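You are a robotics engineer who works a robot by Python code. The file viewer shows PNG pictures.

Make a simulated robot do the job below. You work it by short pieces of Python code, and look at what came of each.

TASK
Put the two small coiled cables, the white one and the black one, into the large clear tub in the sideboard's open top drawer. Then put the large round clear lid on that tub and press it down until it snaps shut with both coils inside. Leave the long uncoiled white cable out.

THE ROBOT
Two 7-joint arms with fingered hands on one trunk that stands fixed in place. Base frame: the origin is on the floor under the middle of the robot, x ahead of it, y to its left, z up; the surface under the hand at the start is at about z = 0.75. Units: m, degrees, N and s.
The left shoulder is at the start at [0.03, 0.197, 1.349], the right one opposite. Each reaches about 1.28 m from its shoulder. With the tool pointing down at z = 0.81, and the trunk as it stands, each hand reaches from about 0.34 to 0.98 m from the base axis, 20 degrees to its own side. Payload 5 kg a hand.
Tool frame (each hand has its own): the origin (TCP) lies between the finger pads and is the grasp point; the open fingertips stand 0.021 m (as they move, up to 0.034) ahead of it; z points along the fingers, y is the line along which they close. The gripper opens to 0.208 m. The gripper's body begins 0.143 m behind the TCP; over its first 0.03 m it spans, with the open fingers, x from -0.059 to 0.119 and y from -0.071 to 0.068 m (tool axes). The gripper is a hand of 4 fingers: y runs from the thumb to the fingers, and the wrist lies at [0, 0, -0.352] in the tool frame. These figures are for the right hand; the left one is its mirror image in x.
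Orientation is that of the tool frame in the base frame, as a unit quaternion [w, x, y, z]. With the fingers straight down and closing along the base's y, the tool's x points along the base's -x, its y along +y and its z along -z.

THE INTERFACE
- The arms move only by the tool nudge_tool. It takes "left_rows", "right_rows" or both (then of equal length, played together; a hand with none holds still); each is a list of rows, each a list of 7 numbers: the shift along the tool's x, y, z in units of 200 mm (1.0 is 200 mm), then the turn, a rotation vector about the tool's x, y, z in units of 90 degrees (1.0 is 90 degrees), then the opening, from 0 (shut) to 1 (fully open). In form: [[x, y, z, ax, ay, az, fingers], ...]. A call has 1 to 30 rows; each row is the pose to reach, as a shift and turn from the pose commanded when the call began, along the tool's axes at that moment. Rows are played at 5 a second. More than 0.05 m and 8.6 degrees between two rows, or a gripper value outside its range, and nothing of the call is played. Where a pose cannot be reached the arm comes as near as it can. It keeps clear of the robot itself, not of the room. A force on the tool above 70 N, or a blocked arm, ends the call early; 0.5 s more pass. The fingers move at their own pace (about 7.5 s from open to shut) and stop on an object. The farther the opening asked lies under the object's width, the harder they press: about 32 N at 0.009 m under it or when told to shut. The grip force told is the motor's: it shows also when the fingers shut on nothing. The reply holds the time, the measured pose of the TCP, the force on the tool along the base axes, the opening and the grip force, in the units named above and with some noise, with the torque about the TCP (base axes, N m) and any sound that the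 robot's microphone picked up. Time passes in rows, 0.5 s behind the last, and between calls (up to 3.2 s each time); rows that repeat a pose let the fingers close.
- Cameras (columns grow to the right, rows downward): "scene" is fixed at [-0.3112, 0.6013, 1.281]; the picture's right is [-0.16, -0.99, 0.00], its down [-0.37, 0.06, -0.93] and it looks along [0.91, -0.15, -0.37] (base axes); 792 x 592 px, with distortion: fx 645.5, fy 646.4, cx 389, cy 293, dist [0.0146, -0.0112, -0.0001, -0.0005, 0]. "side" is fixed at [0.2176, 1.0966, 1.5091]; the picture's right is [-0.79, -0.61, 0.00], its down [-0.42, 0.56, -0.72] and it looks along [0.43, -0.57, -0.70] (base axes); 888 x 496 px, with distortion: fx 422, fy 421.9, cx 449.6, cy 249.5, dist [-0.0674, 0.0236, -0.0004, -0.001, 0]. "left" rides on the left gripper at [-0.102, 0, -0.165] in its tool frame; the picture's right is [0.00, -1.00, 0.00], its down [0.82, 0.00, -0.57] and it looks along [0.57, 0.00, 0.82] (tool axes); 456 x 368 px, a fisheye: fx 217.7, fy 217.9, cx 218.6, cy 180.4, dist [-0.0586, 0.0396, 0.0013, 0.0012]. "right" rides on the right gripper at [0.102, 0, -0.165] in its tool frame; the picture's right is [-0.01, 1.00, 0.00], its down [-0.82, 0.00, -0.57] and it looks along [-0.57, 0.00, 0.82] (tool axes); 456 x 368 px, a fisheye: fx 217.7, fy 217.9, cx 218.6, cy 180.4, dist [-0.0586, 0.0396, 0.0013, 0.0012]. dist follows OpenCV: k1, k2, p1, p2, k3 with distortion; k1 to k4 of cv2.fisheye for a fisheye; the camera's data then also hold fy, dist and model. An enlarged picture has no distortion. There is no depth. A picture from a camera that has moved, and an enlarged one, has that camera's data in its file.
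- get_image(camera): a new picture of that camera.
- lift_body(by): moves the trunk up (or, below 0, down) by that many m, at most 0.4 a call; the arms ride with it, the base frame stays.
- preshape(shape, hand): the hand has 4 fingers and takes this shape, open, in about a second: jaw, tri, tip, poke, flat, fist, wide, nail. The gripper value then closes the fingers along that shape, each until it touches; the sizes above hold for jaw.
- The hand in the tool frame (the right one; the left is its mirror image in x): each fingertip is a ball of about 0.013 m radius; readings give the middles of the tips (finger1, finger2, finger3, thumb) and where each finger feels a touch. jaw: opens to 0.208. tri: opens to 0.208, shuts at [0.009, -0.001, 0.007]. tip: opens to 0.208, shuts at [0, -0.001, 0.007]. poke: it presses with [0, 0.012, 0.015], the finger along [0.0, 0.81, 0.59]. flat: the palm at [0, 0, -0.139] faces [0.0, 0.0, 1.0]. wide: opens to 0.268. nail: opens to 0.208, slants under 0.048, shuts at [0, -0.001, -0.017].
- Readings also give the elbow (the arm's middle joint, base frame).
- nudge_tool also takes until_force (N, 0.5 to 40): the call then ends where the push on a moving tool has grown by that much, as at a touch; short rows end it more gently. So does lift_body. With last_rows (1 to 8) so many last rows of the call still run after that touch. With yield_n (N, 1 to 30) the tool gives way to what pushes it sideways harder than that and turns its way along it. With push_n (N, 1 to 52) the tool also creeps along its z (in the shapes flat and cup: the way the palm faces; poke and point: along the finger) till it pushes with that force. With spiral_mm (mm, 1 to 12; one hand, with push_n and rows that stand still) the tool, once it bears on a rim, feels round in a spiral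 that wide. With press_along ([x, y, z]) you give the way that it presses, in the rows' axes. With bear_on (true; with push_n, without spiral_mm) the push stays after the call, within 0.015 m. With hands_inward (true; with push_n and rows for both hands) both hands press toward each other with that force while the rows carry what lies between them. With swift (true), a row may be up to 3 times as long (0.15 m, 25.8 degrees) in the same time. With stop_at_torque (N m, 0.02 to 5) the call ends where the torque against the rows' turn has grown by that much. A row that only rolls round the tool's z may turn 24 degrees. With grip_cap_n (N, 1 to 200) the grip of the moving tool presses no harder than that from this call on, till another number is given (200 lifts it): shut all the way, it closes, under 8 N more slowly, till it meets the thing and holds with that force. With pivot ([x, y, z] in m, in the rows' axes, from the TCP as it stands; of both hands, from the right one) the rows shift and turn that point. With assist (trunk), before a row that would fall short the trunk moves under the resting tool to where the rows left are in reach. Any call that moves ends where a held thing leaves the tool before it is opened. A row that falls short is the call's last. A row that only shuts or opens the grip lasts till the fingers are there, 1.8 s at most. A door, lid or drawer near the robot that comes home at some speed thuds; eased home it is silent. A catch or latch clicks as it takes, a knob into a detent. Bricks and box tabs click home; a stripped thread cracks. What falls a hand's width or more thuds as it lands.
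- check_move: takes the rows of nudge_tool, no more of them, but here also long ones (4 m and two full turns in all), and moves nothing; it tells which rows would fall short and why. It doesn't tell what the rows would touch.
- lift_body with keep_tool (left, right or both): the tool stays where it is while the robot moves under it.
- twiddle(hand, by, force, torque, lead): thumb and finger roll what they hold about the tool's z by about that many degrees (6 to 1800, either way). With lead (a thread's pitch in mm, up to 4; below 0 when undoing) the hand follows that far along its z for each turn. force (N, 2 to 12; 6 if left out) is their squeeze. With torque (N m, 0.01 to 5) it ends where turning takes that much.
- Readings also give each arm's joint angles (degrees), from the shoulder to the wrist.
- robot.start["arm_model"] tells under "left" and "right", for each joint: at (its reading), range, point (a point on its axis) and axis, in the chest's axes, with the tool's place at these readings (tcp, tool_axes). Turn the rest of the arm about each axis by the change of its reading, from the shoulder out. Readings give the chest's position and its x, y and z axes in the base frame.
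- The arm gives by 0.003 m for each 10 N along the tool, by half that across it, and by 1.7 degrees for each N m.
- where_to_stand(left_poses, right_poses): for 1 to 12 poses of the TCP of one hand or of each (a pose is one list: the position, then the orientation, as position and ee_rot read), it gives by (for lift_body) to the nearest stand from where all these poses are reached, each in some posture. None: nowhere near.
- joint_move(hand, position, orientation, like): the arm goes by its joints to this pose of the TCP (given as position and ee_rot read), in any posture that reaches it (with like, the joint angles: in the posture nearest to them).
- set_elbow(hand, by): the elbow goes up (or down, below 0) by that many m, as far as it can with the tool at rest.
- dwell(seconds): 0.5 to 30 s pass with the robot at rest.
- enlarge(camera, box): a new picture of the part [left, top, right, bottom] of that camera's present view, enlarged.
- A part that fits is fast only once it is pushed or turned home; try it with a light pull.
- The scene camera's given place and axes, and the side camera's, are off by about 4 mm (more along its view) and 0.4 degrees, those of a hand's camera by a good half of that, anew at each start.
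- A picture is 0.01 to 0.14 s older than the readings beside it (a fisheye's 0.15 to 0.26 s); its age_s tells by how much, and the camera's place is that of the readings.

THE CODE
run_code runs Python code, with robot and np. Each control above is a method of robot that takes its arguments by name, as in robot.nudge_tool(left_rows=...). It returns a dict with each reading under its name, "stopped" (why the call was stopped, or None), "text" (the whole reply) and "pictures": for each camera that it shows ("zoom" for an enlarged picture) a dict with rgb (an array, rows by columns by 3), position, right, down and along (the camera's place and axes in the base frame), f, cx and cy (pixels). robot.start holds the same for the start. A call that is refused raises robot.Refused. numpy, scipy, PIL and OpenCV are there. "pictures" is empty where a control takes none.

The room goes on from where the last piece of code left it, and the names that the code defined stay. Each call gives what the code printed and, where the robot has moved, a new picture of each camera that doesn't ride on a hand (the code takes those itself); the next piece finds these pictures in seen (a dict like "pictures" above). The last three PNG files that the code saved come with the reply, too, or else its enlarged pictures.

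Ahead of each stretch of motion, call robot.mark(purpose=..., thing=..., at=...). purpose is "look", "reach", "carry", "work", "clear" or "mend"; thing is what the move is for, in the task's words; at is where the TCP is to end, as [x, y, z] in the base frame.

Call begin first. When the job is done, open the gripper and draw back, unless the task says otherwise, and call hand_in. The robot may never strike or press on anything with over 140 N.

Request:
begin()

```text
The code runs in /workdir/runs/start0.
time: 0.0
left_position: [0.5928, 0.6182, 1.034]
left_ee_rot: [0.0, 0.001, 1.0, -0.001]
left_ft_force: [-0.7, -0.3, 0.3]
left_ft_torque: [0.02, 0.0, -0.02]
left_gripper_width: 0.2076
left_finger_force: 0.0
left_shape: jaw
left_fingertips: [[-0.0366, 0.1167, 0.0073], [-0.0007, 0.1165, 0.0086], [0.0367, 0.1171, 0.0085], [0.0007, -0.121, 0.0058]]
left_joint angles: [21.5, 31.7, -17.8, 92.4, -9.6, 45.4, 60.3]
left_elbow: [0.2911, 0.4377, 1.669]
right_position: [0.6476, 0.078, 1.0354]
right_ee_rot: [-0.001, 0.0, 1.0, 0.0]
right_ft_force: [-0.4, -0.8, 0.3]
right_ft_torque: [0.03, 0.01, 0.01]
right_gripper_width: 0.2078
right_finger_force: 0.0
right_shape: jaw
right_fingertips: [[0.0373, 0.1167, 0.0087], [0.0001, 0.1155, 0.0093], [-0.0363, 0.1161, 0.0089], [-0.0007, -0.1187, 0.0064]]
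right_joint angles: [-29.7, 48.5, -7.9, 97.4, -17.9, 44.0, -52.1]
right_elbow: [0.3716, -0.1198, 1.6797]
trunk travel left (down, up): [-0.201, 0.289]
chest position: [0.0064, 0.0027, 1.3464]
chest axes: [[1.0, -0.0002, -0.0039], [0.0002, 1.0, -0.0024], [0.0039, 0.0024, 1.0]]
at 0 s; pictures: scene, side
```

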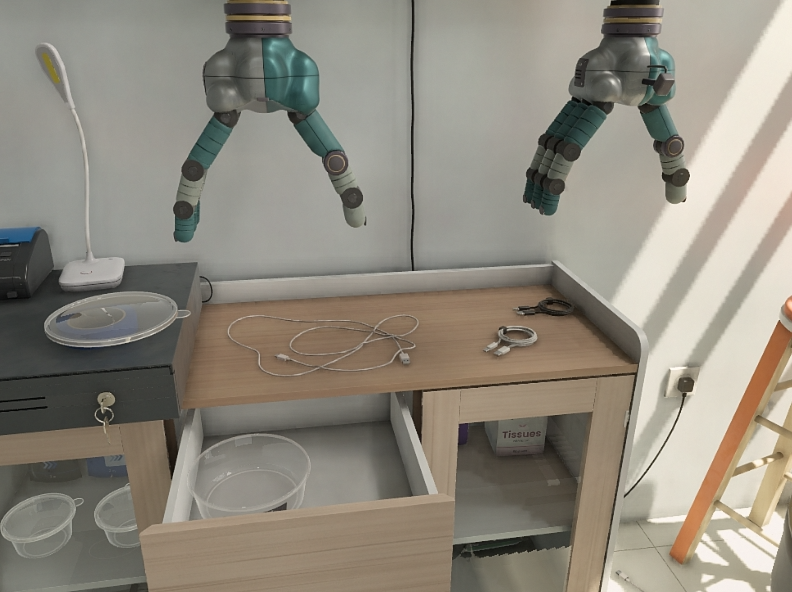

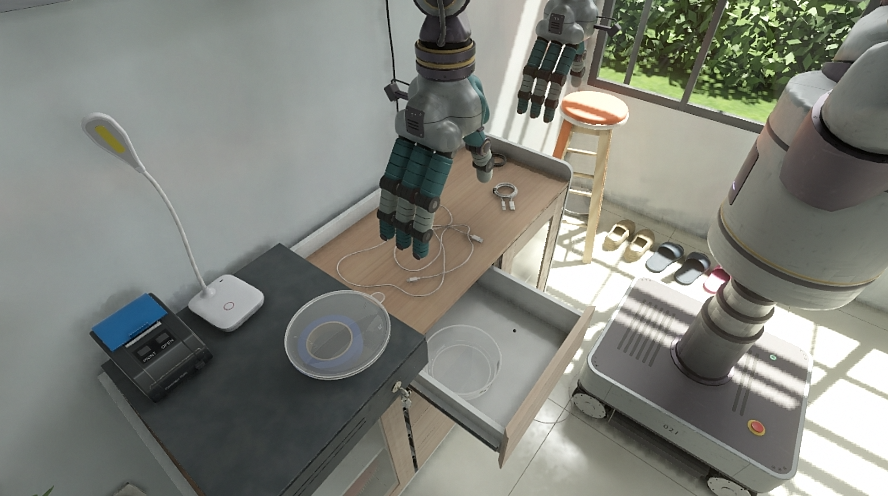

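```python
from PIL import Image
import json
print(robot.start.keys())
for k,v in robot.start['pictures'].items():
    print(k,{a:b for a,b in v.items() if a!='rgb'})
print(robot.start['arm_model'])
def save(p,n): Image.fromarray(np.asarray(p['rgb']).astype('uint8')).save(n)
Z={}
def zoom(cam,box,name):
    r=robot.enlarge(camera=cam,box=box); p=r['pictures']['zoom']; Z[name]=p; save(p,name+'.png'); print(name,p['rgb'].shape,{a:b for a,b in p.items() if a!='rgb'}); return p
zoom('scene',[20,260,220,380],'s_lid')
zoom('scene',[160,400,360,550],'s_tub')
zoom('scene',[470,280,600,375],'s_coil')
```

```text
dict_keys(['stopped', 'text', 'time', 'left_position', 'left_ee_rot', 'left_ft_force', 'left_ft_torque', 'left_gripper_width', 'left_finger_force', 'left_shape', 'left_fingertips', 'left_joint angles', 'left_elbow', 'right_position', 'right_ee_rot', 'right_ft_force', 'right_ft_torque', 'right_gripper_width', 'right_finger_force', 'right_shape', 'right_fingertips', 'right_joint angles', 'right_elbow', 'trunk travel left (down, up)', 'chest position', 'chest axes', 'pictures', 'arm_model'])
scene {'position': array([-0.3112,  0.6013,  1.281 ]), 'right': array([-0.164 , -0.9865,  0.    ]), 'down': array([-0.3697,  0.0614, -0.9271]), 'along': array([ 0.9146, -0.152 , -0.3747]), 'f': 645.5, 'cx': 389.0, 'cy': 293.0, 'fy': 646.4, 'dist': array([ 0.0146, -0.0112, -0.0001, -0.0005,  0.    ]), 'model': 'radial', 'age_s': 0.077}
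right {'position': array([0.5479, 0.0805, 1.1996]), 'right': array([ 0.0047,  1.    , -0.001 ]), 'down': array([ 0.821 , -0.0033,  0.5709]), 'along': array([ 0.5709, -0.0035, -0.821 ]), 'f': 217.7, 'cx': 218.6, 'cy': 180.4, 'fy': 217.9, 'dist': array([-0.0586,  0.0396,  0.0013,  0.0012]), 'model': 'fisheye', 'age_s': 0.224}
left {'position': array([0.6949, 0.6202, 1.1981]), 'right': array([ 0.0054, -1.    ,  0.0019]), 'down': array([-0.8201, -0.0034,  0.5722]), 'along': array([-0.5722, -0.0047, -0.8201]), 'f': 217.7, 'cx': 218.6, 'cy': 180.4, 'fy': 217.9, 'dist': array([-0.0586,  0.0396,  0.0013,  0.0012]), 'model': 'fisheye', 'age_s': 0.211}
side {'position': array([0.2176, 1.0966, 1.5091]), 'right': array([-0.7948, -0.6069,  0.    ]), 'down': array([-0.4238,  0.555 , -0.7158]), 'along': array([ 0.4344, -0.5689, -0.6984]), 'f': 422.0, 'cx': 449.6, 'cy': 249.5, 'fy': 421.9, 'dist': array([-0.0674,  0.0236, -0.0004, -0.001 ,  0.    ]), 'model': 'radial', 'age_s': 0.096}
{'left': {'at': [21.48, 31.74, -17.8, 92.36, -9.64, 45.44, 60.26], 'range': [[-129.0, 129.0], [-84.0, 118.0], [-147.0, 147.0], [2.0, 147.0], [-164.0, 164.0], [-115.0, 115.0], [-172.0, 172.0]], 'point': [[0.0253, 0.133, -0.1651], [0.0247, 0.1936, 0.0023], [0.0945, 0.2612, 0.1079], [0.2852, 0.435, 0.3257], [0.3954, 0.5063, 0.2578], [0.5827, 0.6132, 0.0488], [0.5832, 0.6134, -0.0212]], 'axis': [[-0.0037, 0.3406, 0.9402], [-0.3649, 0.8749, -0.3184], [-0.4866, -0.4708, -0.736], [-0.5901, 0.7983, -0.1205], [-0.6236, -0.3559, 0.696], [-0.496, 0.8683, -0.0003], [-0.0071, -0.0037, 1.0]], 'slides': [False, False, False, False, False, False, False], 'tcp': [0.5852, 0.6145, -0.3033], 'tool_axes': [[-1.0, 0.0002, -0.0071], [0.0001, 1.0, 0.0037], [0.0071, 0.0037, -1.0]]}, 'right': {'at': [-29.66, 48.45, -7.93, 97.42, -17.93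, 43.96, -52.07], 'range': [[-129.0, 129.0], [-84.0, 118.0], [-147.0, 147.0], [2.0, 147.0], [-164.0, 164.0], [-115.0, 115.0], [-172.0, 172.0]], 'point': [[0.0253, -0.1387, -0.1657], [0.0247, -0.2001, 0.0013], [0.1176, -0.1831, 0.1094], [0.362, -0.124, 0.3347], [0.4714, -0.0558, 0.2624], [0.6373, 0.0731, 0.0479], [0.6378, 0.0734, -0.0221]], 'axis': [[0.0037, 0.3452, -0.9386], [-0.4961, 0.8156, 0.298], [0.6474, 0.1187, 0.7529], [-0.4115, 0.8859, 0.2141], [0.5526, 0.4293, -0.7144], [-0.6146, 0.7888, -0.0013], [0.007, 0.0038, -1.0]], 'slides': [False, False, False, False, False, False, False], 'tcp': [0.6397, 0.0745, -0.3042], 'tool_axes': [[-1.0, 0.0002, -0.007], [0.0001, 1.0, 0.0038], [0.007, 0.0038, -1.0]]}}
s_lid (588, 792, 3) {'position': array([-0.3112,  0.6013,  1.281 ]), 'right': array([-0.164 , -0.9865,  0.    ]), 'down': array([-0.3697,  0.0614, -0.9271]), 'along': array([ 0.9146, -0.152 , -0.3747]), 'f': 2572.7, 'cx': 1464.2, 'cy': 186.2, 'age_s': 0.077}
s_tub (588, 792, 3) {'position': array([-0.3112,  0.6013,  1.281 ]), 'right': array([-0.164 , -0.9865,  0.    ]), 'down': array([-0.3697,  0.0614, -0.9271]), 'along': array([ 0.9146, -0.152 , -0.3747]), 'f': 2536.7, 'cx': 901.4, 'cy': -419.1, 'age_s': 0.077}
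s_coil (588, 792, 3) {'position': array([-0.3112,  0.6013,  1.281 ]), 'right': array([-0.164 , -0.9865,  0.    ]), 'down': array([-0.3697,  0.0614, -0.9271]), 'along': array([ 0.9146, -0.152 , -0.3747]), 'f': 3939.2, 'cx': -494.4, 'cy': 83.4, 'age_s': 0.077}
at 0 s; pictures: s_lid.png, s_tub.png, s_coil.png
```

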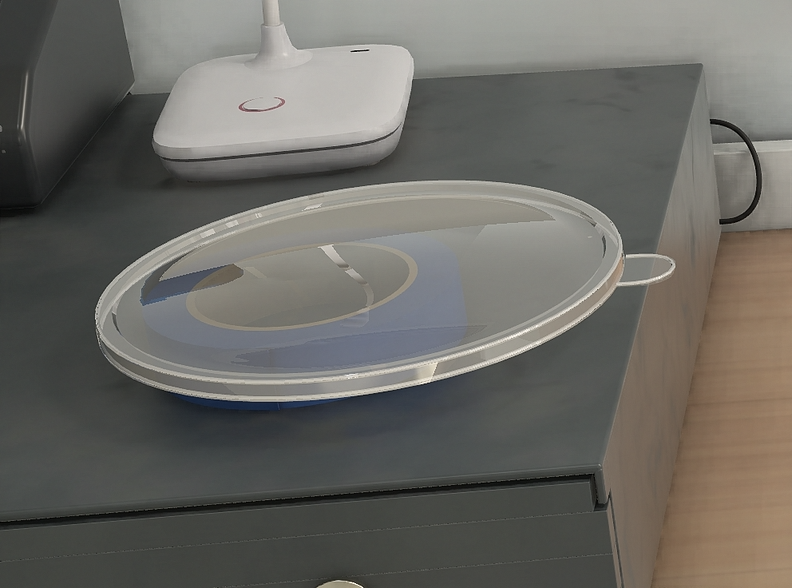

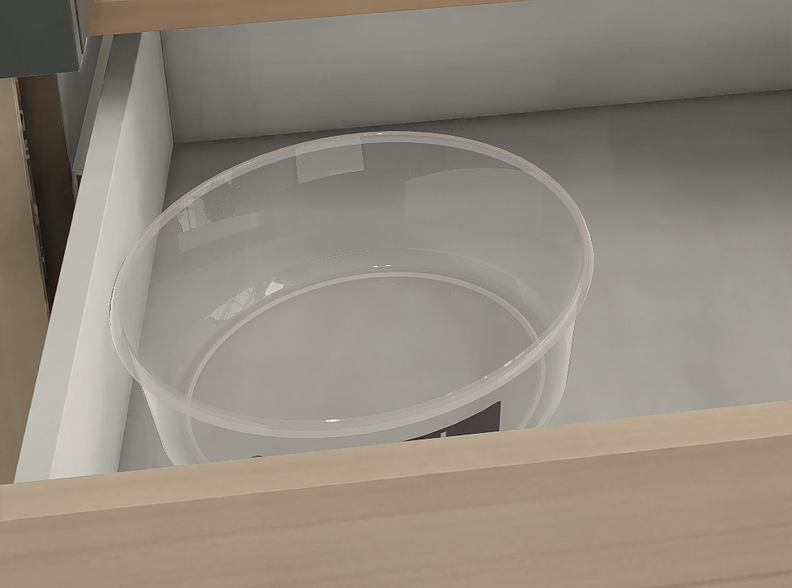

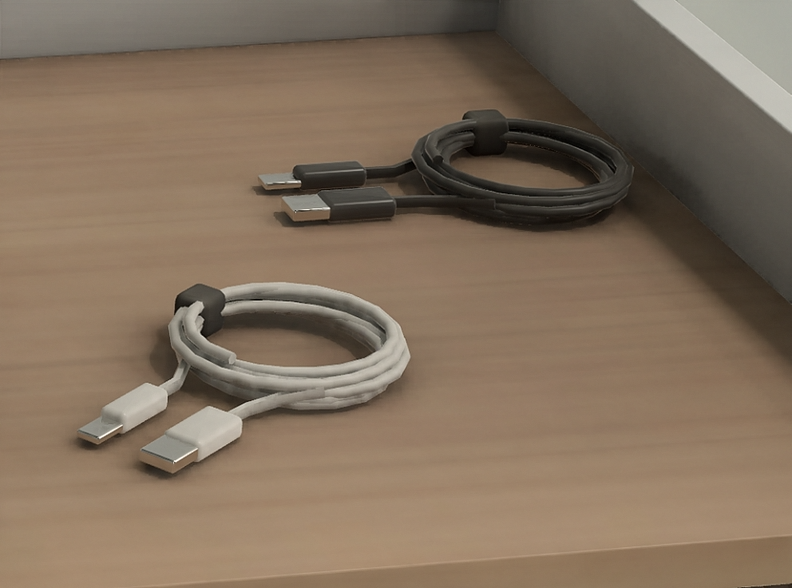

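```python
zoom('side',[270,275,410,395],'d_lid')
zoom('side',[410,305,530,415],'d_tub')
zoom('side',[470,140,570,220],'d_coil')
```

```text
d_lid (498, 888, 3) {'position': array([0.2176, 1.0966, 1.5091]), 'right': array([-0.7948, -0.6069,  0.    ]), 'down': array([-0.4238,  0.555 , -0.7158]), 'along': array([ 0.4344, -0.5689, -0.6984]), 'f': 1712.9, 'cx': 895.3, 'cy': -103.8, 'age_s': 0.096}
d_tub (498, 888, 3) {'position': array([0.2176, 1.0966, 1.5091]), 'right': array([-0.7948, -0.6069,  0.    ]), 'down': array([-0.4238,  0.555 , -0.7158]), 'along': array([ 0.4344, -0.5689, -0.6984]), 'f': 1874.9, 'cx': 351.5, 'cy': -247.2, 'age_s': 0.096}
d_coil (498, 888, 3) {'position': array([0.2176, 1.0966, 1.5091]), 'right': array([-0.7948, -0.6069,  0.    ]), 'down': array([-0.4238,  0.555 , -0.7158]), 'along': array([ 0.4344, -0.5689, -0.6984]), 'f': 2593.6, 'cx': 7.4, 'cy': 679.8, 'age_s': 0.096}
at 0 s; pictures: d_lid.png, d_tub.png, d_coil.png
```

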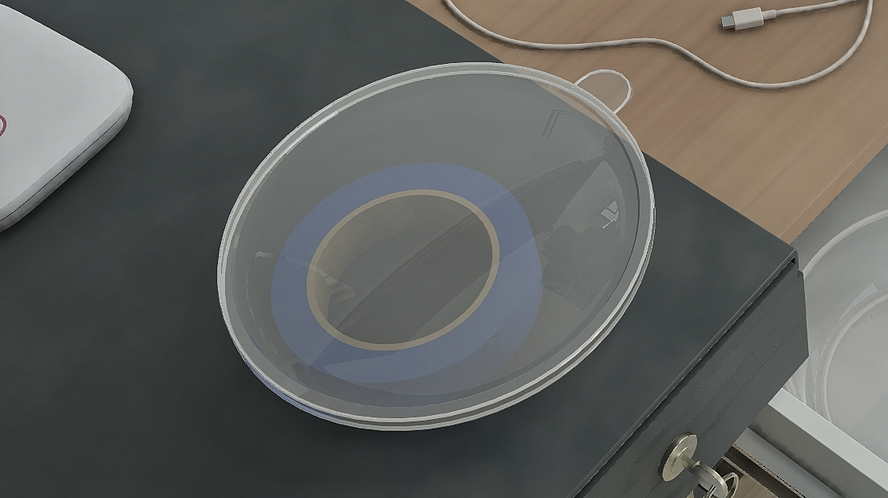

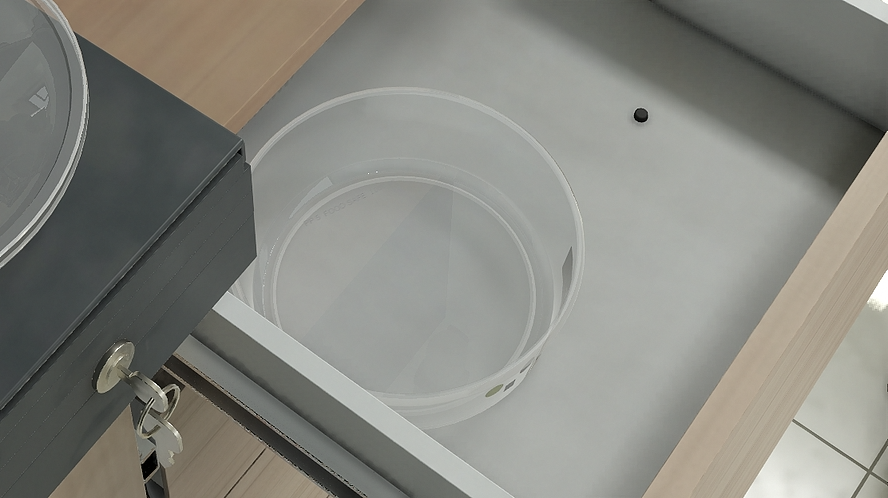

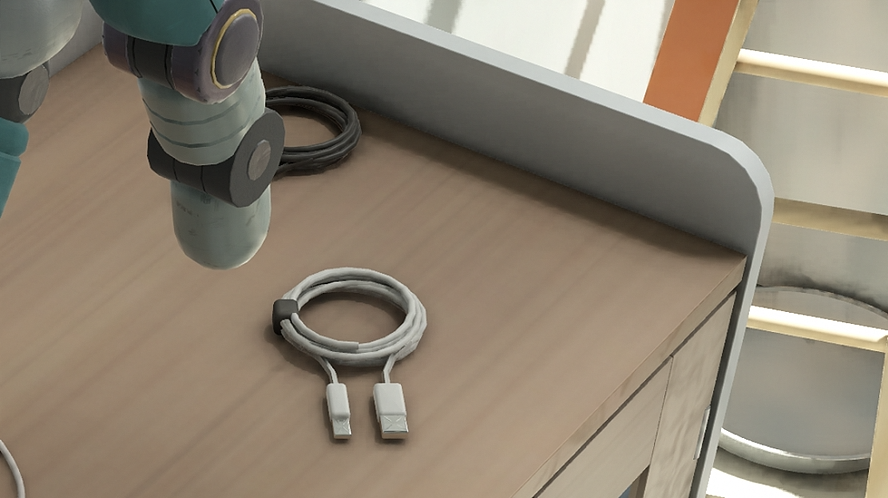

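```python
import cv2
for c in ['left','right']:
    p=robot.get_image(camera=c)['pictures'][c]; Z[c+'0']=p
    Image.fromarray(cv2.resize(p['rgb'],None,fx=2,fy=2,interpolation=cv2.INTER_CUBIC)).save(c+'0.png')
```

```text
at 0 s; pictures: left0.png, right0.png
```

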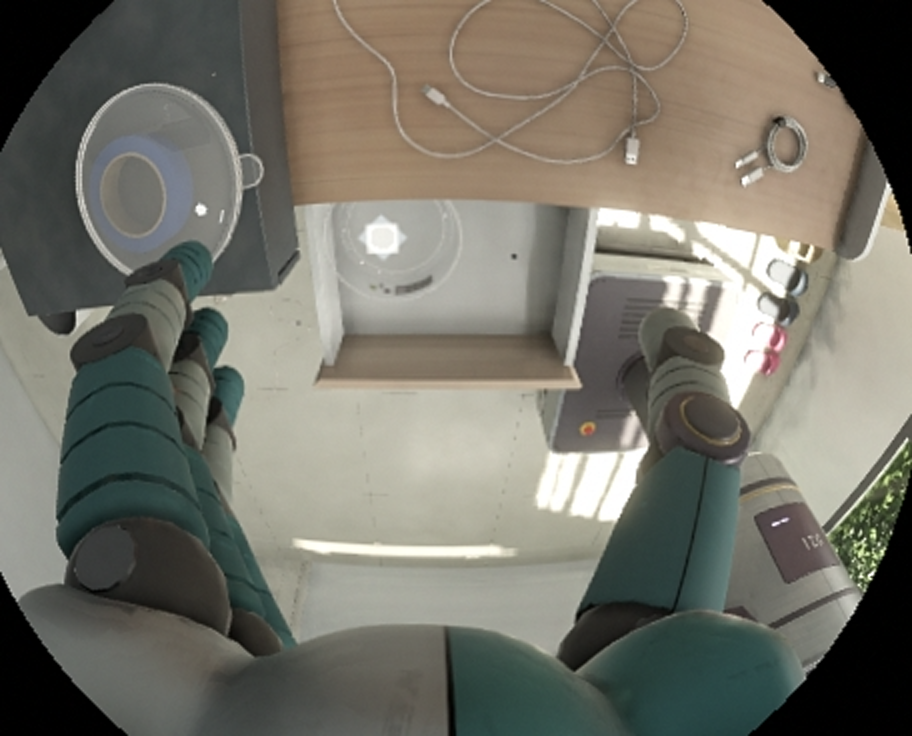

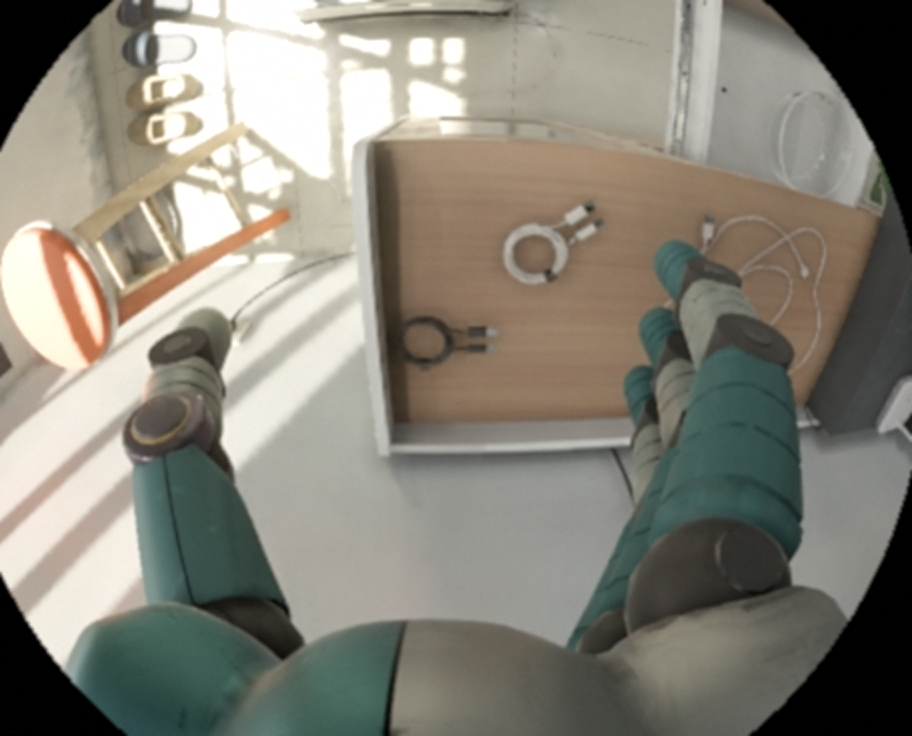

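```python
from scipy.optimize import least_squares
from scipy.spatial.transform import Rotation as Rot, Slerp
np.set_printoptions(precision=4,suppress=True,linewidth=150)
def camR(p): return np.stack([p['right'],p['down'],p['along']],1)
def K(p): return np.array([[p['f'],0,p['cx']],[0,p.get('fy',p['f']),p['cy']],[0,0,1.]])
def ray(p,uv):
    uv=np.array(uv,float).reshape(-1,1,2)
    m=p.get('model')
    if m=='fisheye': n=cv2.fisheye.undistortPoints(uv,K(p),np.array(p['dist'],float))
    elif m=='radial': n=cv2.undistortPoints(uv,K(p),np.array(p['dist'],float))
    else: n=cv2.undistortPoints(uv,K(p),None)
    n=n.reshape(-1,2); d=np.c_[n,np.ones(len(n))]@camR(p).T
    d/=np.linalg.norm(d,axis=1,keepdims=True)
    return d if len(d)>1 else d[0]
def proj(p,X):
    X=np.array(X,float).reshape(-1,3); c=(X-p['position'])@camR(p); m=p.get('model')
    if m=='fisheye': u,_=cv2.fisheye.projectPoints(c.reshape(-1,1,3),np.zeros(3),np.zeros(3),K(p),np.array(p['dist'],float))
    else: u,_=cv2.projectPoints(c,np.zeros(3),np.zeros(3),K(p),np.array(p['dist'],float) if m else None)
    u=u.reshape(-1,2); return u if len(u)>1 else u[0]
def onz(p,uv,z):
    d=ray(p,uv); o=np.array(p['position']); 
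    return o+d*((z-o[2])/d[...,2:3])
def tri(*obs):
    A=np.zeros((3,3));b=np.zeros(3);L=[]
    for p,uv in obs:
        d=ray(p,uv);o=np.array(p['position']);M=np.eye(3)-np.outer(d,d);A+=M;b+=M@o;L.append((M,o))
    X=np.linalg.solve(A,b); return X,[round(float(np.linalg.norm(M@(X-o))),4) for M,o in L]
zoom('left',[25,30,150,150],'l_lid')
zoom('left',[145,85,305,205],'l_tub')
zoom('right',[175,85,315,200],'r_coil')
```

```text
l_lid (456, 456, 3) {'position': array([0.6949, 0.6202, 1.1981]), 'right': array([ 0.0054, -1.    ,  0.0019]), 'down': array([-0.8201, -0.0034,  0.5722]), 'along': array([-0.5722, -0.0047, -0.8201]), 'f': 228.2, 'cx': 489.3, 'cy': 489.3, 'age_s': 0.211}
l_tub (456, 456, 3) {'position': array([0.6949, 0.6202, 1.1981]), 'right': array([ 0.0054, -1.    ,  0.0019]), 'down': array([-0.8201, -0.0034,  0.5722]), 'along': array([-0.5722, -0.0047, -0.8201]), 'f': 540.0, 'cx': 207.3, 'cy': 332.1, 'age_s': 0.211}
r_coil (456, 456, 3) {'position': array([0.5479, 0.0805, 1.1996]), 'right': array([ 0.0047,  1.    , -0.001 ]), 'down': array([ 0.821 , -0.0033,  0.5709]), 'along': array([ 0.5709, -0.0035, -0.821 ]), 'f': 613.9, 'cx': 135.1, 'cy': 356.4, 'age_s': 0.224}
at 0 s; pictures: l_lid.png, l_tub.png, r_coil.png
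```

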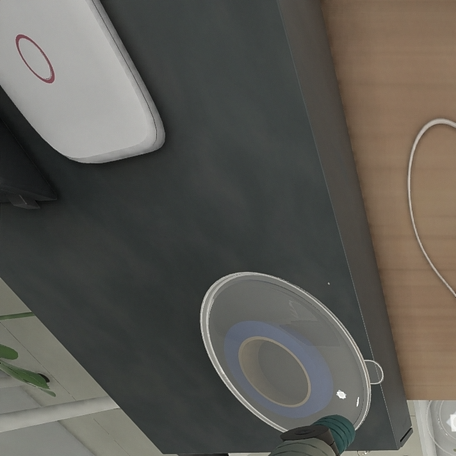

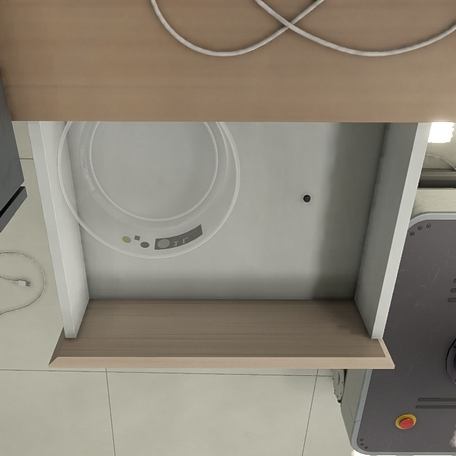

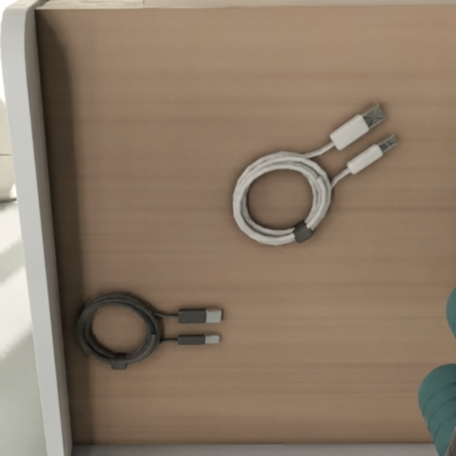

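```python
S=robot.start['pictures']['scene'];D=robot.start['pictures']['side']
print('white tie',tri((Z['s_coil'],(200,295)),(Z['d_coil'],(285,308)),(Z['r_coil'],(303,232))))
print('white usbA',tri((Z['s_coil'],(205,424)),(Z['d_coil'],(390,397)),(Z['r_coil'],(349,131))))
print('white usbC',tri((Z['s_coil'],(135,400)),(Z['d_coil'],(338,398)),(Z['r_coil'],(365,159))))
print('white ctr',tri((Z['s_coil'],(290,335)),(Z['d_coil'],(352,310)),(Z['r_coil'],(282,198))))
print('black tie',tri((Z['s_coil'],(484,117)),(Z['r_coil'],(119,363))))
print('black A',tri((Z['s_coil'],(358,195)),(Z['r_coil'],(192,316))))
print('black C',tri((Z['s_coil'],(330,168)),(Z['r_coil'],(191,340))))
print('black ctr',tri((Z['s_coil'],(523,163)),(Z['r_coil'],(118,330))))
print('top corner front right',tri((S,(637,365)),(Z['d_coil'],(746,258)),(Z['r_coil'],(36,10))))
print('top corner back right',tri((Z['s_coil'],(497,32)),(Z['r_coil'],(74,444))))
print('black dot',tri((Z['d_tub'],(641,114)),(Z['l_tub'],(306.5,198.5))))
print('cash corner',tri((Z['d_tub'],(243,139)),(Z['s_lid'],(602,467))))
print('cash corner back',tri((D,(279,243)),(Z['s_lid'],(702,64))))
print('drawer front L outer',tri((S,(140,533)),(D,(505,455)),(Z['l_tub'],(49,366))))
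print('drawer front R outer',tri((S,(455,501)),(D,(595,308)),(Z['l_tub'],(394,368))))
print('tab tip',tri((Z['s_lid'],(675,266)),(Z['d_lid'],(624,76)),(Z['l_lid'],(382,373))))
for uv in [(36,10),(456,8),(74,444),(456,444),(55,230)]: print(uv,onz(Z['r_coil'],uv,0.75))
for uv in [(14,121),(456,122)]: print(uv,onz(Z['l_tub'],uv,0.75))
```

```text
white tie (array([0.7331, 0.2078, 0.767 ]), [0.0042, 0.0043, 0.0032])
white usbA (array([0.6608, 0.2302, 0.761 ]), [0.0045, 0.0048, 0.0034])
white usbC (array([0.6799, 0.2452, 0.7607]), [0.0043, 0.0049, 0.0035])
white ctr (array([0.7071, 0.1885, 0.7652]), [0.0038, 0.004, 0.0029])
black tie (array([0.8581, 0.0665, 0.7659]), [0.0023, 0.0023])
black A (array([0.8142, 0.128 , 0.7602]), [0.0021, 0.0021])
black C (array([0.8387, 0.1284, 0.7594]), [0.0022, 0.0022])
black ctr (array([0.826 , 0.0659, 0.7626]), [0.002, 0.002])
top corner front right (array([0.5845, 0.018 , 0.7527]), [0.0041, 0.0074, 0.0053])
top corner back right (array([0.9623, 0.0188, 0.7547]), [0.0008, 0.0008])
black dot (array([0.4668, 0.5023, 0.6091]), [0.0037, 0.0037])
cash corner (array([0.5241, 0.7692, 0.852 ]), [0.0016, 0.0016])
cash corner back (array([0.9499, 0.7797, 0.8539]), [0.0025, 0.0025])
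drawer front L outer (array([0.317 , 0.8003, 0.7267]), [0.0167, 0.0199, 0.0065])
drawer front R outer (array([0.3186, 0.4116, 0.7323]), [0.0038, 0.0053, 0.0032])
tab tip (array([0.6465, 0.7553, 0.8734]), [0.0023, 0.0042, 0.0029])
(36, 10) [0.5899 0.0164 0.75  ]
(456, 8) [0.5901 0.285  0.75  ]
(74, 444) [0.966  0.0176 0.75  ]
(456, 444) [0.9674 0.3957 0.75  ]
(55, 230) [0.7401 0.0166 0.75  ]
(14, 121) [0.5861 0.7723 0.75  ]
(456, 122) [0.5871 0.4207 0.75  ]
at 0 s; pictures: none, as the robot has not moved
```

```python
def circ(c,r,n=360,tilt=(0,0)):
    a=np.linspace(0,2*np.pi,n,endpoint=False); P=np.c_[r*np.cos(a),r*np.sin(a),np.zeros(n)]
    return Rot.from_rotvec([tilt[0],tilt[1],0]).apply(P)+c
def cres(p,uvs,c,r,tilt=(0,0)):
    U=proj(p,circ(np.array(c),r,1440,tilt)); uvs=np.array(uvs,float); out=[]
    cen=U.mean(0)
    for u in uvs:
        i=np.argmin(np.linalg.norm(U-u,axis=1)); t=U[(i+1)%len(U)]-U[i-1]; n=np.array([t[1],-t[0]]); n/=np.linalg.norm(n)
        if n@(U[i]-cen)<0:n=-n
        out.append(n@(u-U[i]))
    return np.array(out)/p['f']*np.linalg.norm(np.array(c)-p['position'])
def fitc(obs,x0,tilt=False):
    f=lambda x: np.concatenate([cres(p,u,x[:3],x[3],x[4:6] if tilt else (0,0)) for p,u in obs])
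    s=least_squares(f,list(x0)+([0.001,0.001] if tilt else []),diff_step=None,x_scale=0.01); return s.x,np.sqrt(np.mean(s.fun**2))
tub_s=[(110,312),(128,252),(190,191),(280,148),(380,131),(480,145),(560,190),(593,258),(565,328),(480,388),(340,425),(220,415),(140,373)]
tub_d=[(255,155),(300,113),(390,87),(470,101),(540,145),(584,240),(565,312),(500,373),(410,397)]
tub_l=[(58,165),(66,124),(224,124),(240,170),(228,215),(190,249),(150,258),(100,244),(68,207)]
print('tub',fitc([(Z['s_tub'],tub_s),(Z['d_tub'],tub_d),(Z['l_tub'],tub_l)],[0.52,0.68,0.68,0.087]))
lid_s=[(96,318),(130,262),(220,214),(320,190),(430,180),(530,186),(600,211),(624,247),(590,301),(500,346),(400,370),(280,381),(170,370),(115,347)]
lid_d=[(218,275),(240,190),(310,117),(400,73),(480,62),(560,77),(630,130),(656,205),(620,300),(540,372),(400,420),(300,400),(240,345)]
lid_l=[(201,312),(212,284),(245,272),(290,283),(330,313),(362,360),(371,400),(240,414),(215,370)]
print('lid',fitc([(Z['s_lid'],lid_s),(Z['d_lid'],lid_d),(Z['l_lid'],lid_l)],[0.65,0.85,0.88,0.09]))
print('lid',fitc([(Z['s_lid'],lid_s),(Z['d_lid'],lid_d),(Z['l_lid'],lid_l)],[0.65,0.85,0.88,0.09],True))
bot_s=[(186,410),(215,350),(290,295),(390,274),(470,287),(530,330),(543,375)]
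bot_d=[(273,280),(300,215),(390,178),(470,197),(520,245),(534,300),(510,362)]
bot_l=[(90,160),(100,195),(150,220),(200,201),(217,160)]
print('tub bottom',fitc([(Z['s_tub'],bot_s),(Z['d_tub'],bot_d),(Z['l_tub'],bot_l)],[0.52,0.68,0.61,0.07]))
tape_s=[(187,298),(230,262),(330,243),(400,252),(415,270),(370,308),(270,329),(210,322)]
tape_d=[(309,290),(340,222),(420,192),(480,215),(497,255),(460,322),(385,347),(330,332)]
tape_l=[(240,355),(262,337),(295,355),(311,388),(292,406),(255,388)]
print('tape core',fitc([(Z['s_lid'],tape_s),(Z['d_lid'],tape_d),(Z['l_lid'],tape_l)],[0.65,0.87,0.87,0.04]))
zoom('scene',[110,285,210,345],'s_lid2')
zoom('scene',[30,300,130,360],'s_lid3')
zoom('scene',[130,370,262,470],'s_corner')
```

```text
tub (array([0.5107, 0.6762, 0.6736, 0.0895]), np.float64(0.0028240045045687914))
lid (array([0.6462, 0.868 , 0.8803, 0.095 ]), np.float64(0.002941625982928448))
lid (array([0.6462, 0.868 , 0.8801, 0.0951, 0.0183, 0.0171]), np.float64(0.0026877611848102247))
tub bottom (array([0.5082, 0.6759, 0.6201, 0.068 ]), np.float64(0.0025604032917821394))
tape core (array([0.646 , 0.8914, 0.8754, 0.0401]), np.float64(0.0025125707982328795))
s_lid2 (588, 792, 3) {'position': array([-0.3112,  0.6013,  1.281 ]), 'right': array([-0.164 , -0.9865,  0.    ]), 'down': array([-0.3697,  0.0614, -0.9271]), 'along': array([ 0.9146, -0.152 , -0.3747]), 'f': 5141.2, 'cx': 2215.4, 'cy': 118.9, 'age_s': 0.077}
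s_lid3 (588, 792, 3) {'position': array([-0.3112,  0.6013,  1.281 ]), 'right': array([-0.164 , -0.9865,  0.    ]), 'down': array([-0.3697,  0.0614, -0.9271]), 'along': array([ 0.9146, -0.152 , -0.3747]), 'f': 5153.9, 'cx': 2854.0, 'cy': -0.7, 'age_s': 0.077}
s_corner (588, 792, 3) {'position': array([-0.3112,  0.6013,  1.281 ]), 'right': array([-0.164 , -0.9865,  0.    ]), 'down': array([-0.3697,  0.0614, -0.9271]), 'along': array([ 0.9146, -0.152 , -0.3747]), 'f': 3802.0, 'cx': 1529.8, 'cy': -451.7, 'age_s': 0.077}
at 0 s; pictures: s_lid2.png, s_lid3.png, s_corner.png
```

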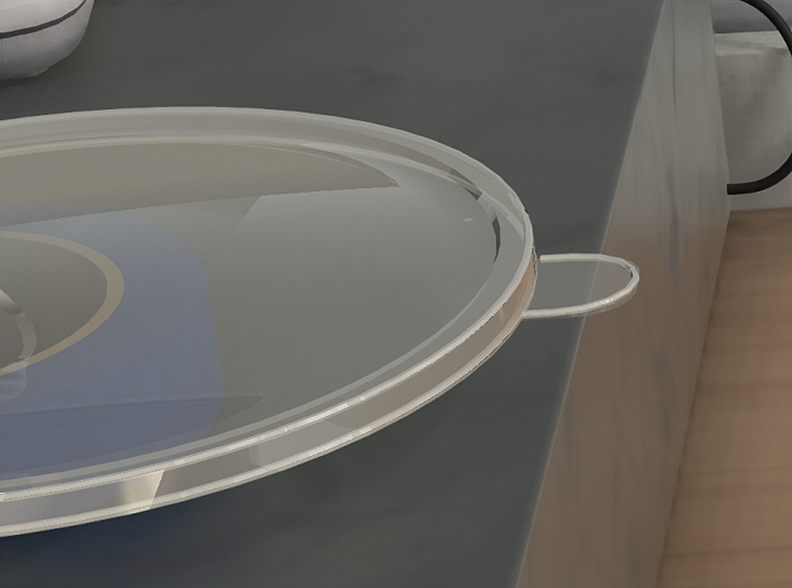

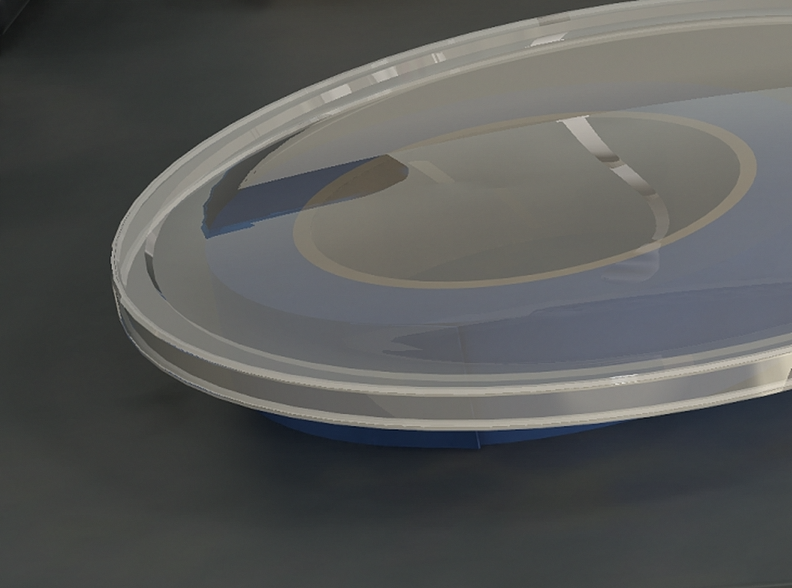

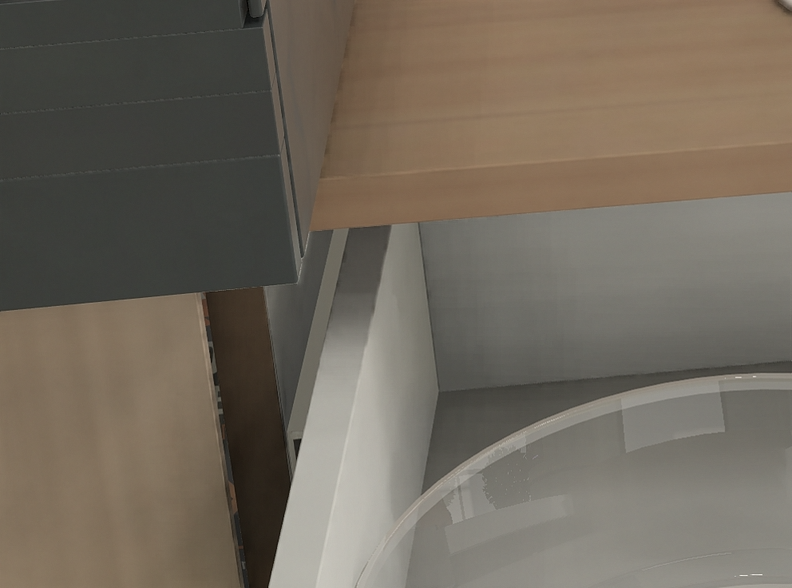

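```python
def Rdown(az,tx=0,ty=0):
    # az: azimuth (deg) of tool y in base; fingers down
    a=np.radians(az); y=np.array([np.cos(a),np.sin(a),0]); z=np.array([0,0,-1.]); x=np.cross(y,z)
    return Rot.from_matrix(np.stack([x,y,z],1))*Rot.from_rotvec(np.radians([tx,ty,0]))
def q(R): x,y,z,w=R.as_quat(); return [w,x,y,z]
def Rq(qq): w,x,y,z=qq; return Rot.from_quat([x,y,z,w])
def pose(p,R): return [float(v) for v in list(p)+q(R)]
print('lamp head',tri((S,(45,45)),(D,(88,118))),tri((S,(73,108)),(D,(141,171))),tri((S,(91,258)),(D,(207,291))))
for name,P in dict(lid=[pose([0.646,0.868,0.885],Rdown(90))],lid_up=[pose([0.646,0.868,0.885],Rdown(45)),pose([0.646,0.868,0.93],Rdown(45))],
    coils=[pose([0.826,0.07,0.77],Rdown(10)),pose([0.707,0.189,0.77],Rdown(40)),pose([0.5,0.66,0.63],Rdown(90))]).items():
    print(name,robot.where_to_stand(left_poses=P)['text'])
print(robot.where_to_stand(right_poses=[pose([0.5,0.66,0.635],Rdown(60))])['text'])
zoom('scene',[150,150,390,260],'s_lh')
zoom('scene',[505,130,705,230],'s_rh')
zoom('side',[360,120,520,270],'d_lh')
```

```text
lamp head (array([0.9238, 0.9796, 1.2553]), [0.0041, 0.0041]) (array([0.9301, 0.9552, 1.1535]), [0.0037, 0.0037]) (array([0.9162, 0.9666, 0.8844]), [0.0029, 0.0029])
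lid by: None
lid_up by: None
coils by: -0.2
by: None
s_lh (588, 792, 3) {'position': array([-0.3112,  0.6013,  1.281 ]), 'right': array([-0.164 , -0.9865,  0.    ]), 'down': array([-0.3697,  0.0614, -0.9271]), 'along': array([ 0.9146, -0.152 , -0.3747]), 'f': 2135.4, 'cx': 788.6, 'cy': 584.1, 'age_s': 0.077}
s_rh (588, 792, 3) {'position': array([-0.3112,  0.6013,  1.281 ]), 'right': array([-0.164 , -0.9865,  0.    ]), 'down': array([-0.3697,  0.0614, -0.9271]), 'along': array([ 0.9146, -0.152 , -0.3747]), 'f': 2564.3, 'cx': -460.6, 'cy': 741.2, 'age_s': 0.077}
d_lh (498, 888, 3) {'position': array([0.2176, 1.0966, 1.5091]), 'right': array([-0.7948, -0.6069,  0.    ]), 'down': array([-0.4238,  0.555 , -0.7158]), 'along': array([ 0.4344, -0.5689, -0.6984]), 'f': 1391.5, 'cx': 475.7, 'cy': 430.5, 'age_s': 0.096}
at 0 s; pictures: scene, side, s_lh.png, s_rh.png, d_lh.png
```

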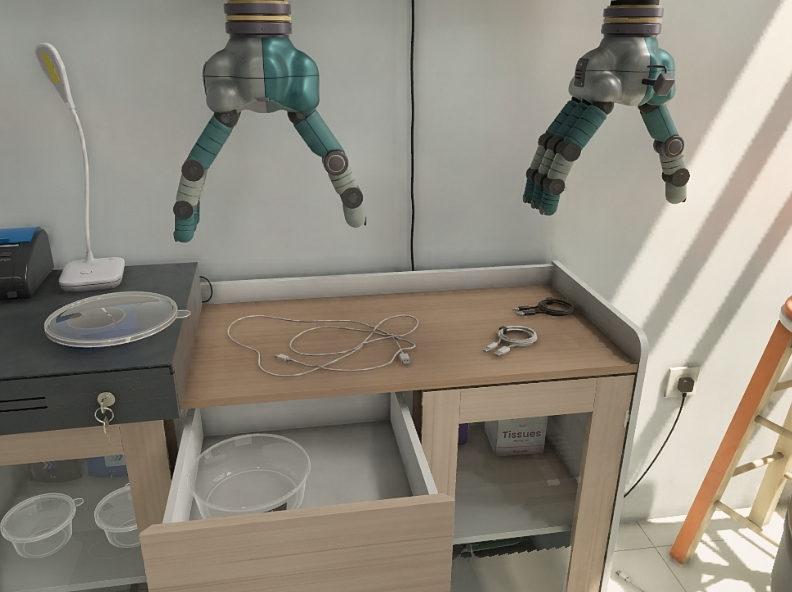

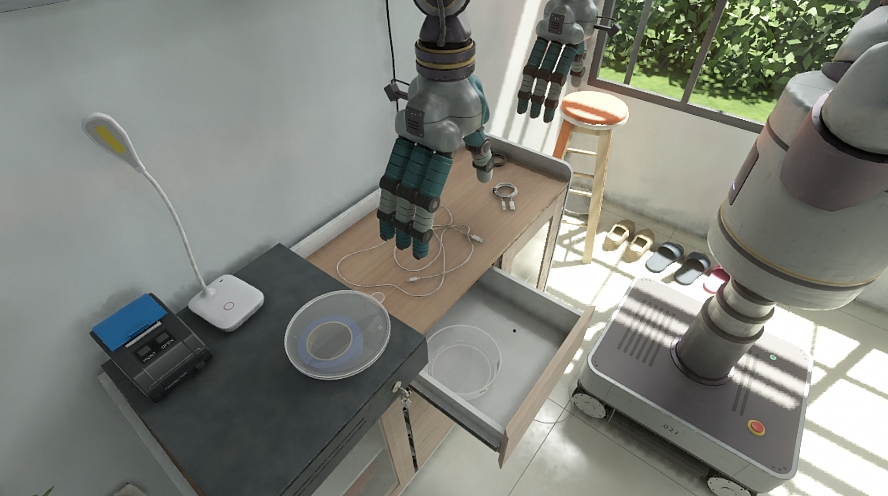

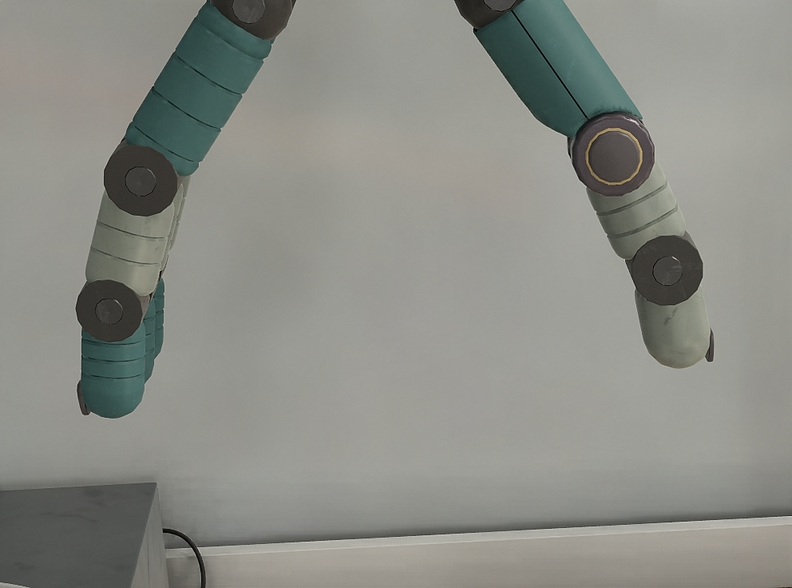

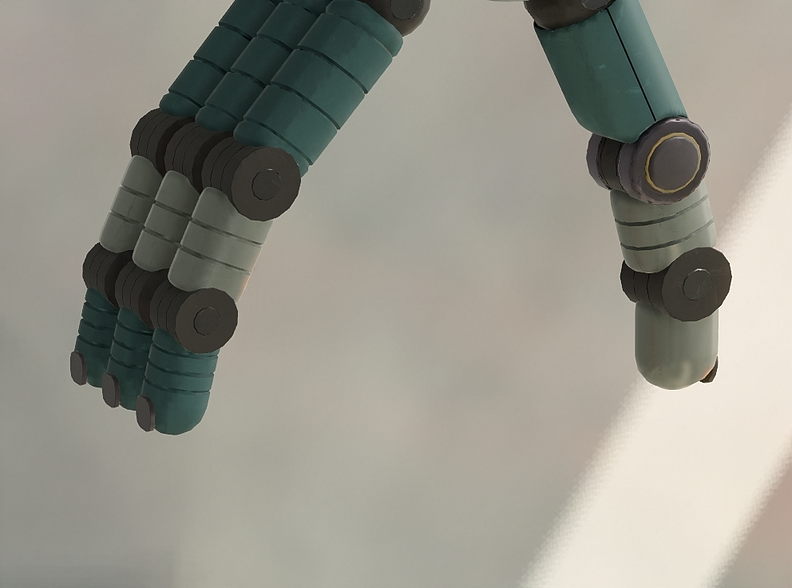

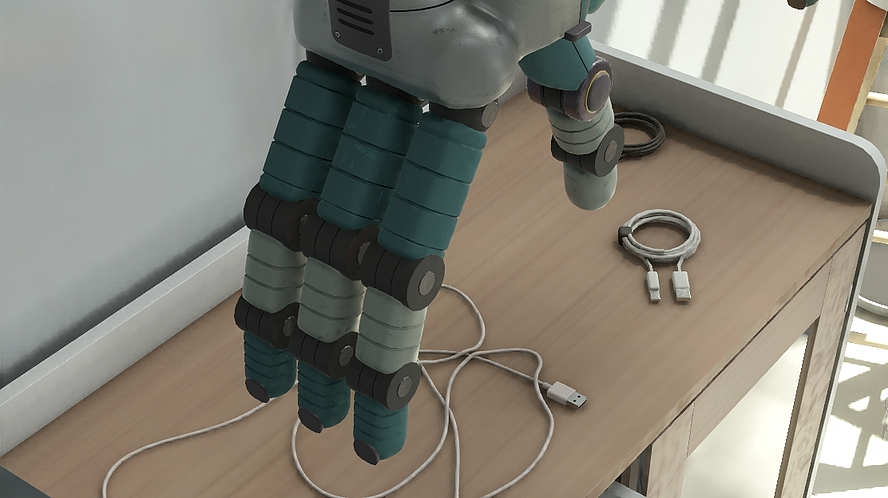

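```python
st=robot.start
def tips(r,h): return Rq(r[h+'_ee_rot']).apply(np.array(r[h+'_fingertips']))+np.array(r[h+'_position'])
LT=tips(st,'left');RT=tips(st,'right')
Z['S']=S;Z['D']=D
def cam_of(n): return {'s':'scene','S':'scene','d':'side','D':'side','l':'left','r':'right'}[n[0]]
known=[('s_lh',LT[2],(112,386)),('s_lh',LT[3],(676,335)),('s_rh',RT[0],(176,402)),('s_rh',RT[3],(676,353)),
       ('d_lh',LT[0],(270,374)),('d_lh',LT[1],(324,403)),('d_lh',LT[2],(380,435)),('d_lh',LT[3],(591,185)),
       ('left0',LT[0],(188/2-.25,263/2-.25)),('left0',LT[3],(667/2-.25,332/2-.25)),('right0',RT[0],(678/2-.25,263/2-.25)),('right0',RT[3],(206/2-.25,333/2-.25))]
for n,X,uv in known: print(n,proj(Z[n],X)-uv,(proj(Z[n],X)-uv)/Z[n]['f']*np.linalg.norm(X-Z[n]['position']))
pts=[[('s_coil',(200,295)),('d_coil',(285,308)),('r_coil',(303,232))],
[('s_coil',(205,419)),('d_coil',(390,397)),('r_coil',(349,131))],
[('s_coil',(135,396)),('d_coil',(338,398)),('r_coil',(365,159))],
[('s_coil',(358,192)),('r_coil',(192,316))],
[('s_coil',(497,32)),('r_coil',(74,444))],
[('d_coil',(746,258)),('r_coil',(36,10))],
[('d_tub',(641,113)),('l_tub',(306.5,198.5))],
[('d_tub',(243,139)),('s_lid',(602,467))],
[('d_lid',(748,17)),('left0',(435/2,96/2)),('S',(283,356))],
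[('d_lh',(563,391)),('left0',(632/2-.25,147/2-.25)),('S',(404,356))]]
circs=[([('s_tub',tub_s),('d_tub',tub_d),('l_tub',tub_l)],[0.5107,0.6762,0.6736,0.0895]),
([('s_lid',lid_s),('d_lid',lid_d),('l_lid',lid_l)],[0.6462,0.868,0.8803,0.095]),
([('s_tub',bot_s),('d_tub',bot_d),('l_tub',bot_l)],[0.5082,0.6759,0.6201,0.068]),
([('s_lid',tape_s),('d_lid',tape_d),('l_lid',tape_l)],[0.646,0.8914,0.8754,0.04])]
cams=['scene','side','left','right']
def corr(p,d):
    # d: correction in the camera's own axes (shift, rotvec)
    Rm=camR(p); R2=Rm@Rot.from_rotvec(d[3:]).as_matrix(); o=dict(p); o['position']=np.array(p['position'])+Rm@d[:3]
    o['right'],o['down'],o['along']=R2.T; return o
def BA(x):
    C={c:x[6*i:6*i+6] for i,c in enumerate(cams)}; k=24; res=[]
    ZZ={n:corr(Z[n],C[cam_of(n)]) for n in Z}
    for c in cams:
        s=1 if c in('scene','side') else 0.6
        res+=list(C[c]/(s*np.array([.003,.003,.006,.005,.005,.005])))
    for n,X,uv in known: p=ZZ[n]; res+=list((proj(p,X)-uv)/p['f']*np.linalg.norm(X-p['position'])/0.0015)
    for ob in pts:
        X=x[k:k+3];k+=3
        for n,uv in ob: p=ZZ[n]; res+=list((proj(p,X)-uv)/p['f']*np.linalg.norm(X-p['position'])/0.0012)
    for ob,_ in circs:
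        c=x[k:k+4];k+=4
        for n,uv in ob: res+=list(cres(ZZ[n],uv,c[:3],c[3])/0.002)
    return np.array(res)
x0=np.concatenate([np.zeros(24)]+[tri(*[(Z[n],uv) for n,uv in ob])[0] for ob in pts]+[c for _,c in circs])
s=least_squares(BA,x0,x_scale=0.01,loss='soft_l1',max_nfev=25)
CAL={c:s.x[6*i:6*i+6] for i,c in enumerate(cams)}
print(CAL,np.sqrt(np.mean(s.fun**2)))
print(s.x[24:24+3*len(pts)].reshape(-1,3)); print(s.x[24+3*len(pts):].reshape(-1,4))
```

```text
s_lh [ 1.9333 12.7838] [0.0008 0.0055]
s_lh [9.0739 7.13  ] [0.004  0.0032]
s_rh [4.5401 5.9318] [0.0018 0.0024]
s_rh [4.5728 3.3696] [0.0021 0.0016]
d_lh [-2.3172 -1.2189] [-0.0012 -0.0006]
d_lh [-4.321   0.2097] [-0.0022  0.0001]
d_lh [-5.0242  0.0993] [-0.0025  0.    ]
d_lh [-5.3402  1.3988] [-0.0033  0.0009]
left0 [3.4091 1.6287] [0.0034 0.0016]
left0 [3.5279 2.8773] [0.0038 0.0031]
right0 [ 0.7601 -1.3274] [ 0.0008 -0.0013]
right0 [-1.474  -0.0505] [-0.0016 -0.0001]
{'scene': array([ 0.0015,  0.0007, -0.0016, -0.0033,  0.0009, -0.006 ]), 'side': array([ 0.0021,  0.0002,  0.0055,  0.0009, -0.0062, -0.0031]), 'left': array([0.0025, 0.0015, 0.0001, 0.0001, 0.0016, 0.0043]), 'right': array([-0.0002, -0.0001, -0.003 ,  0.0008, -0.0005,  0.0016])} 0.7474891323665686
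[[0.7364 0.2071 0.7632]
 [0.663  0.2297 0.7587]
 [0.6823 0.2447 0.7582]
 [0.8128 0.1265 0.7591]
 [0.9636 0.0162 0.7513]
 [0.5873 0.0159 0.7504]
 [0.4694 0.502  0.6147]
 [0.5289 0.7671 0.8444]
 [0.6973 0.6171 0.756 ]
 [0.6618 0.4098 0.7585]]
[[0.5119 0.6729 0.6678 0.0899]
 [0.6482 0.8673 0.8739 0.0945]
 [0.5113 0.6729 0.6122 0.0688]
 [0.6462 0.8908 0.8706 0.0402]]
at 0 s; pictures: none, as the robot has not moved
```

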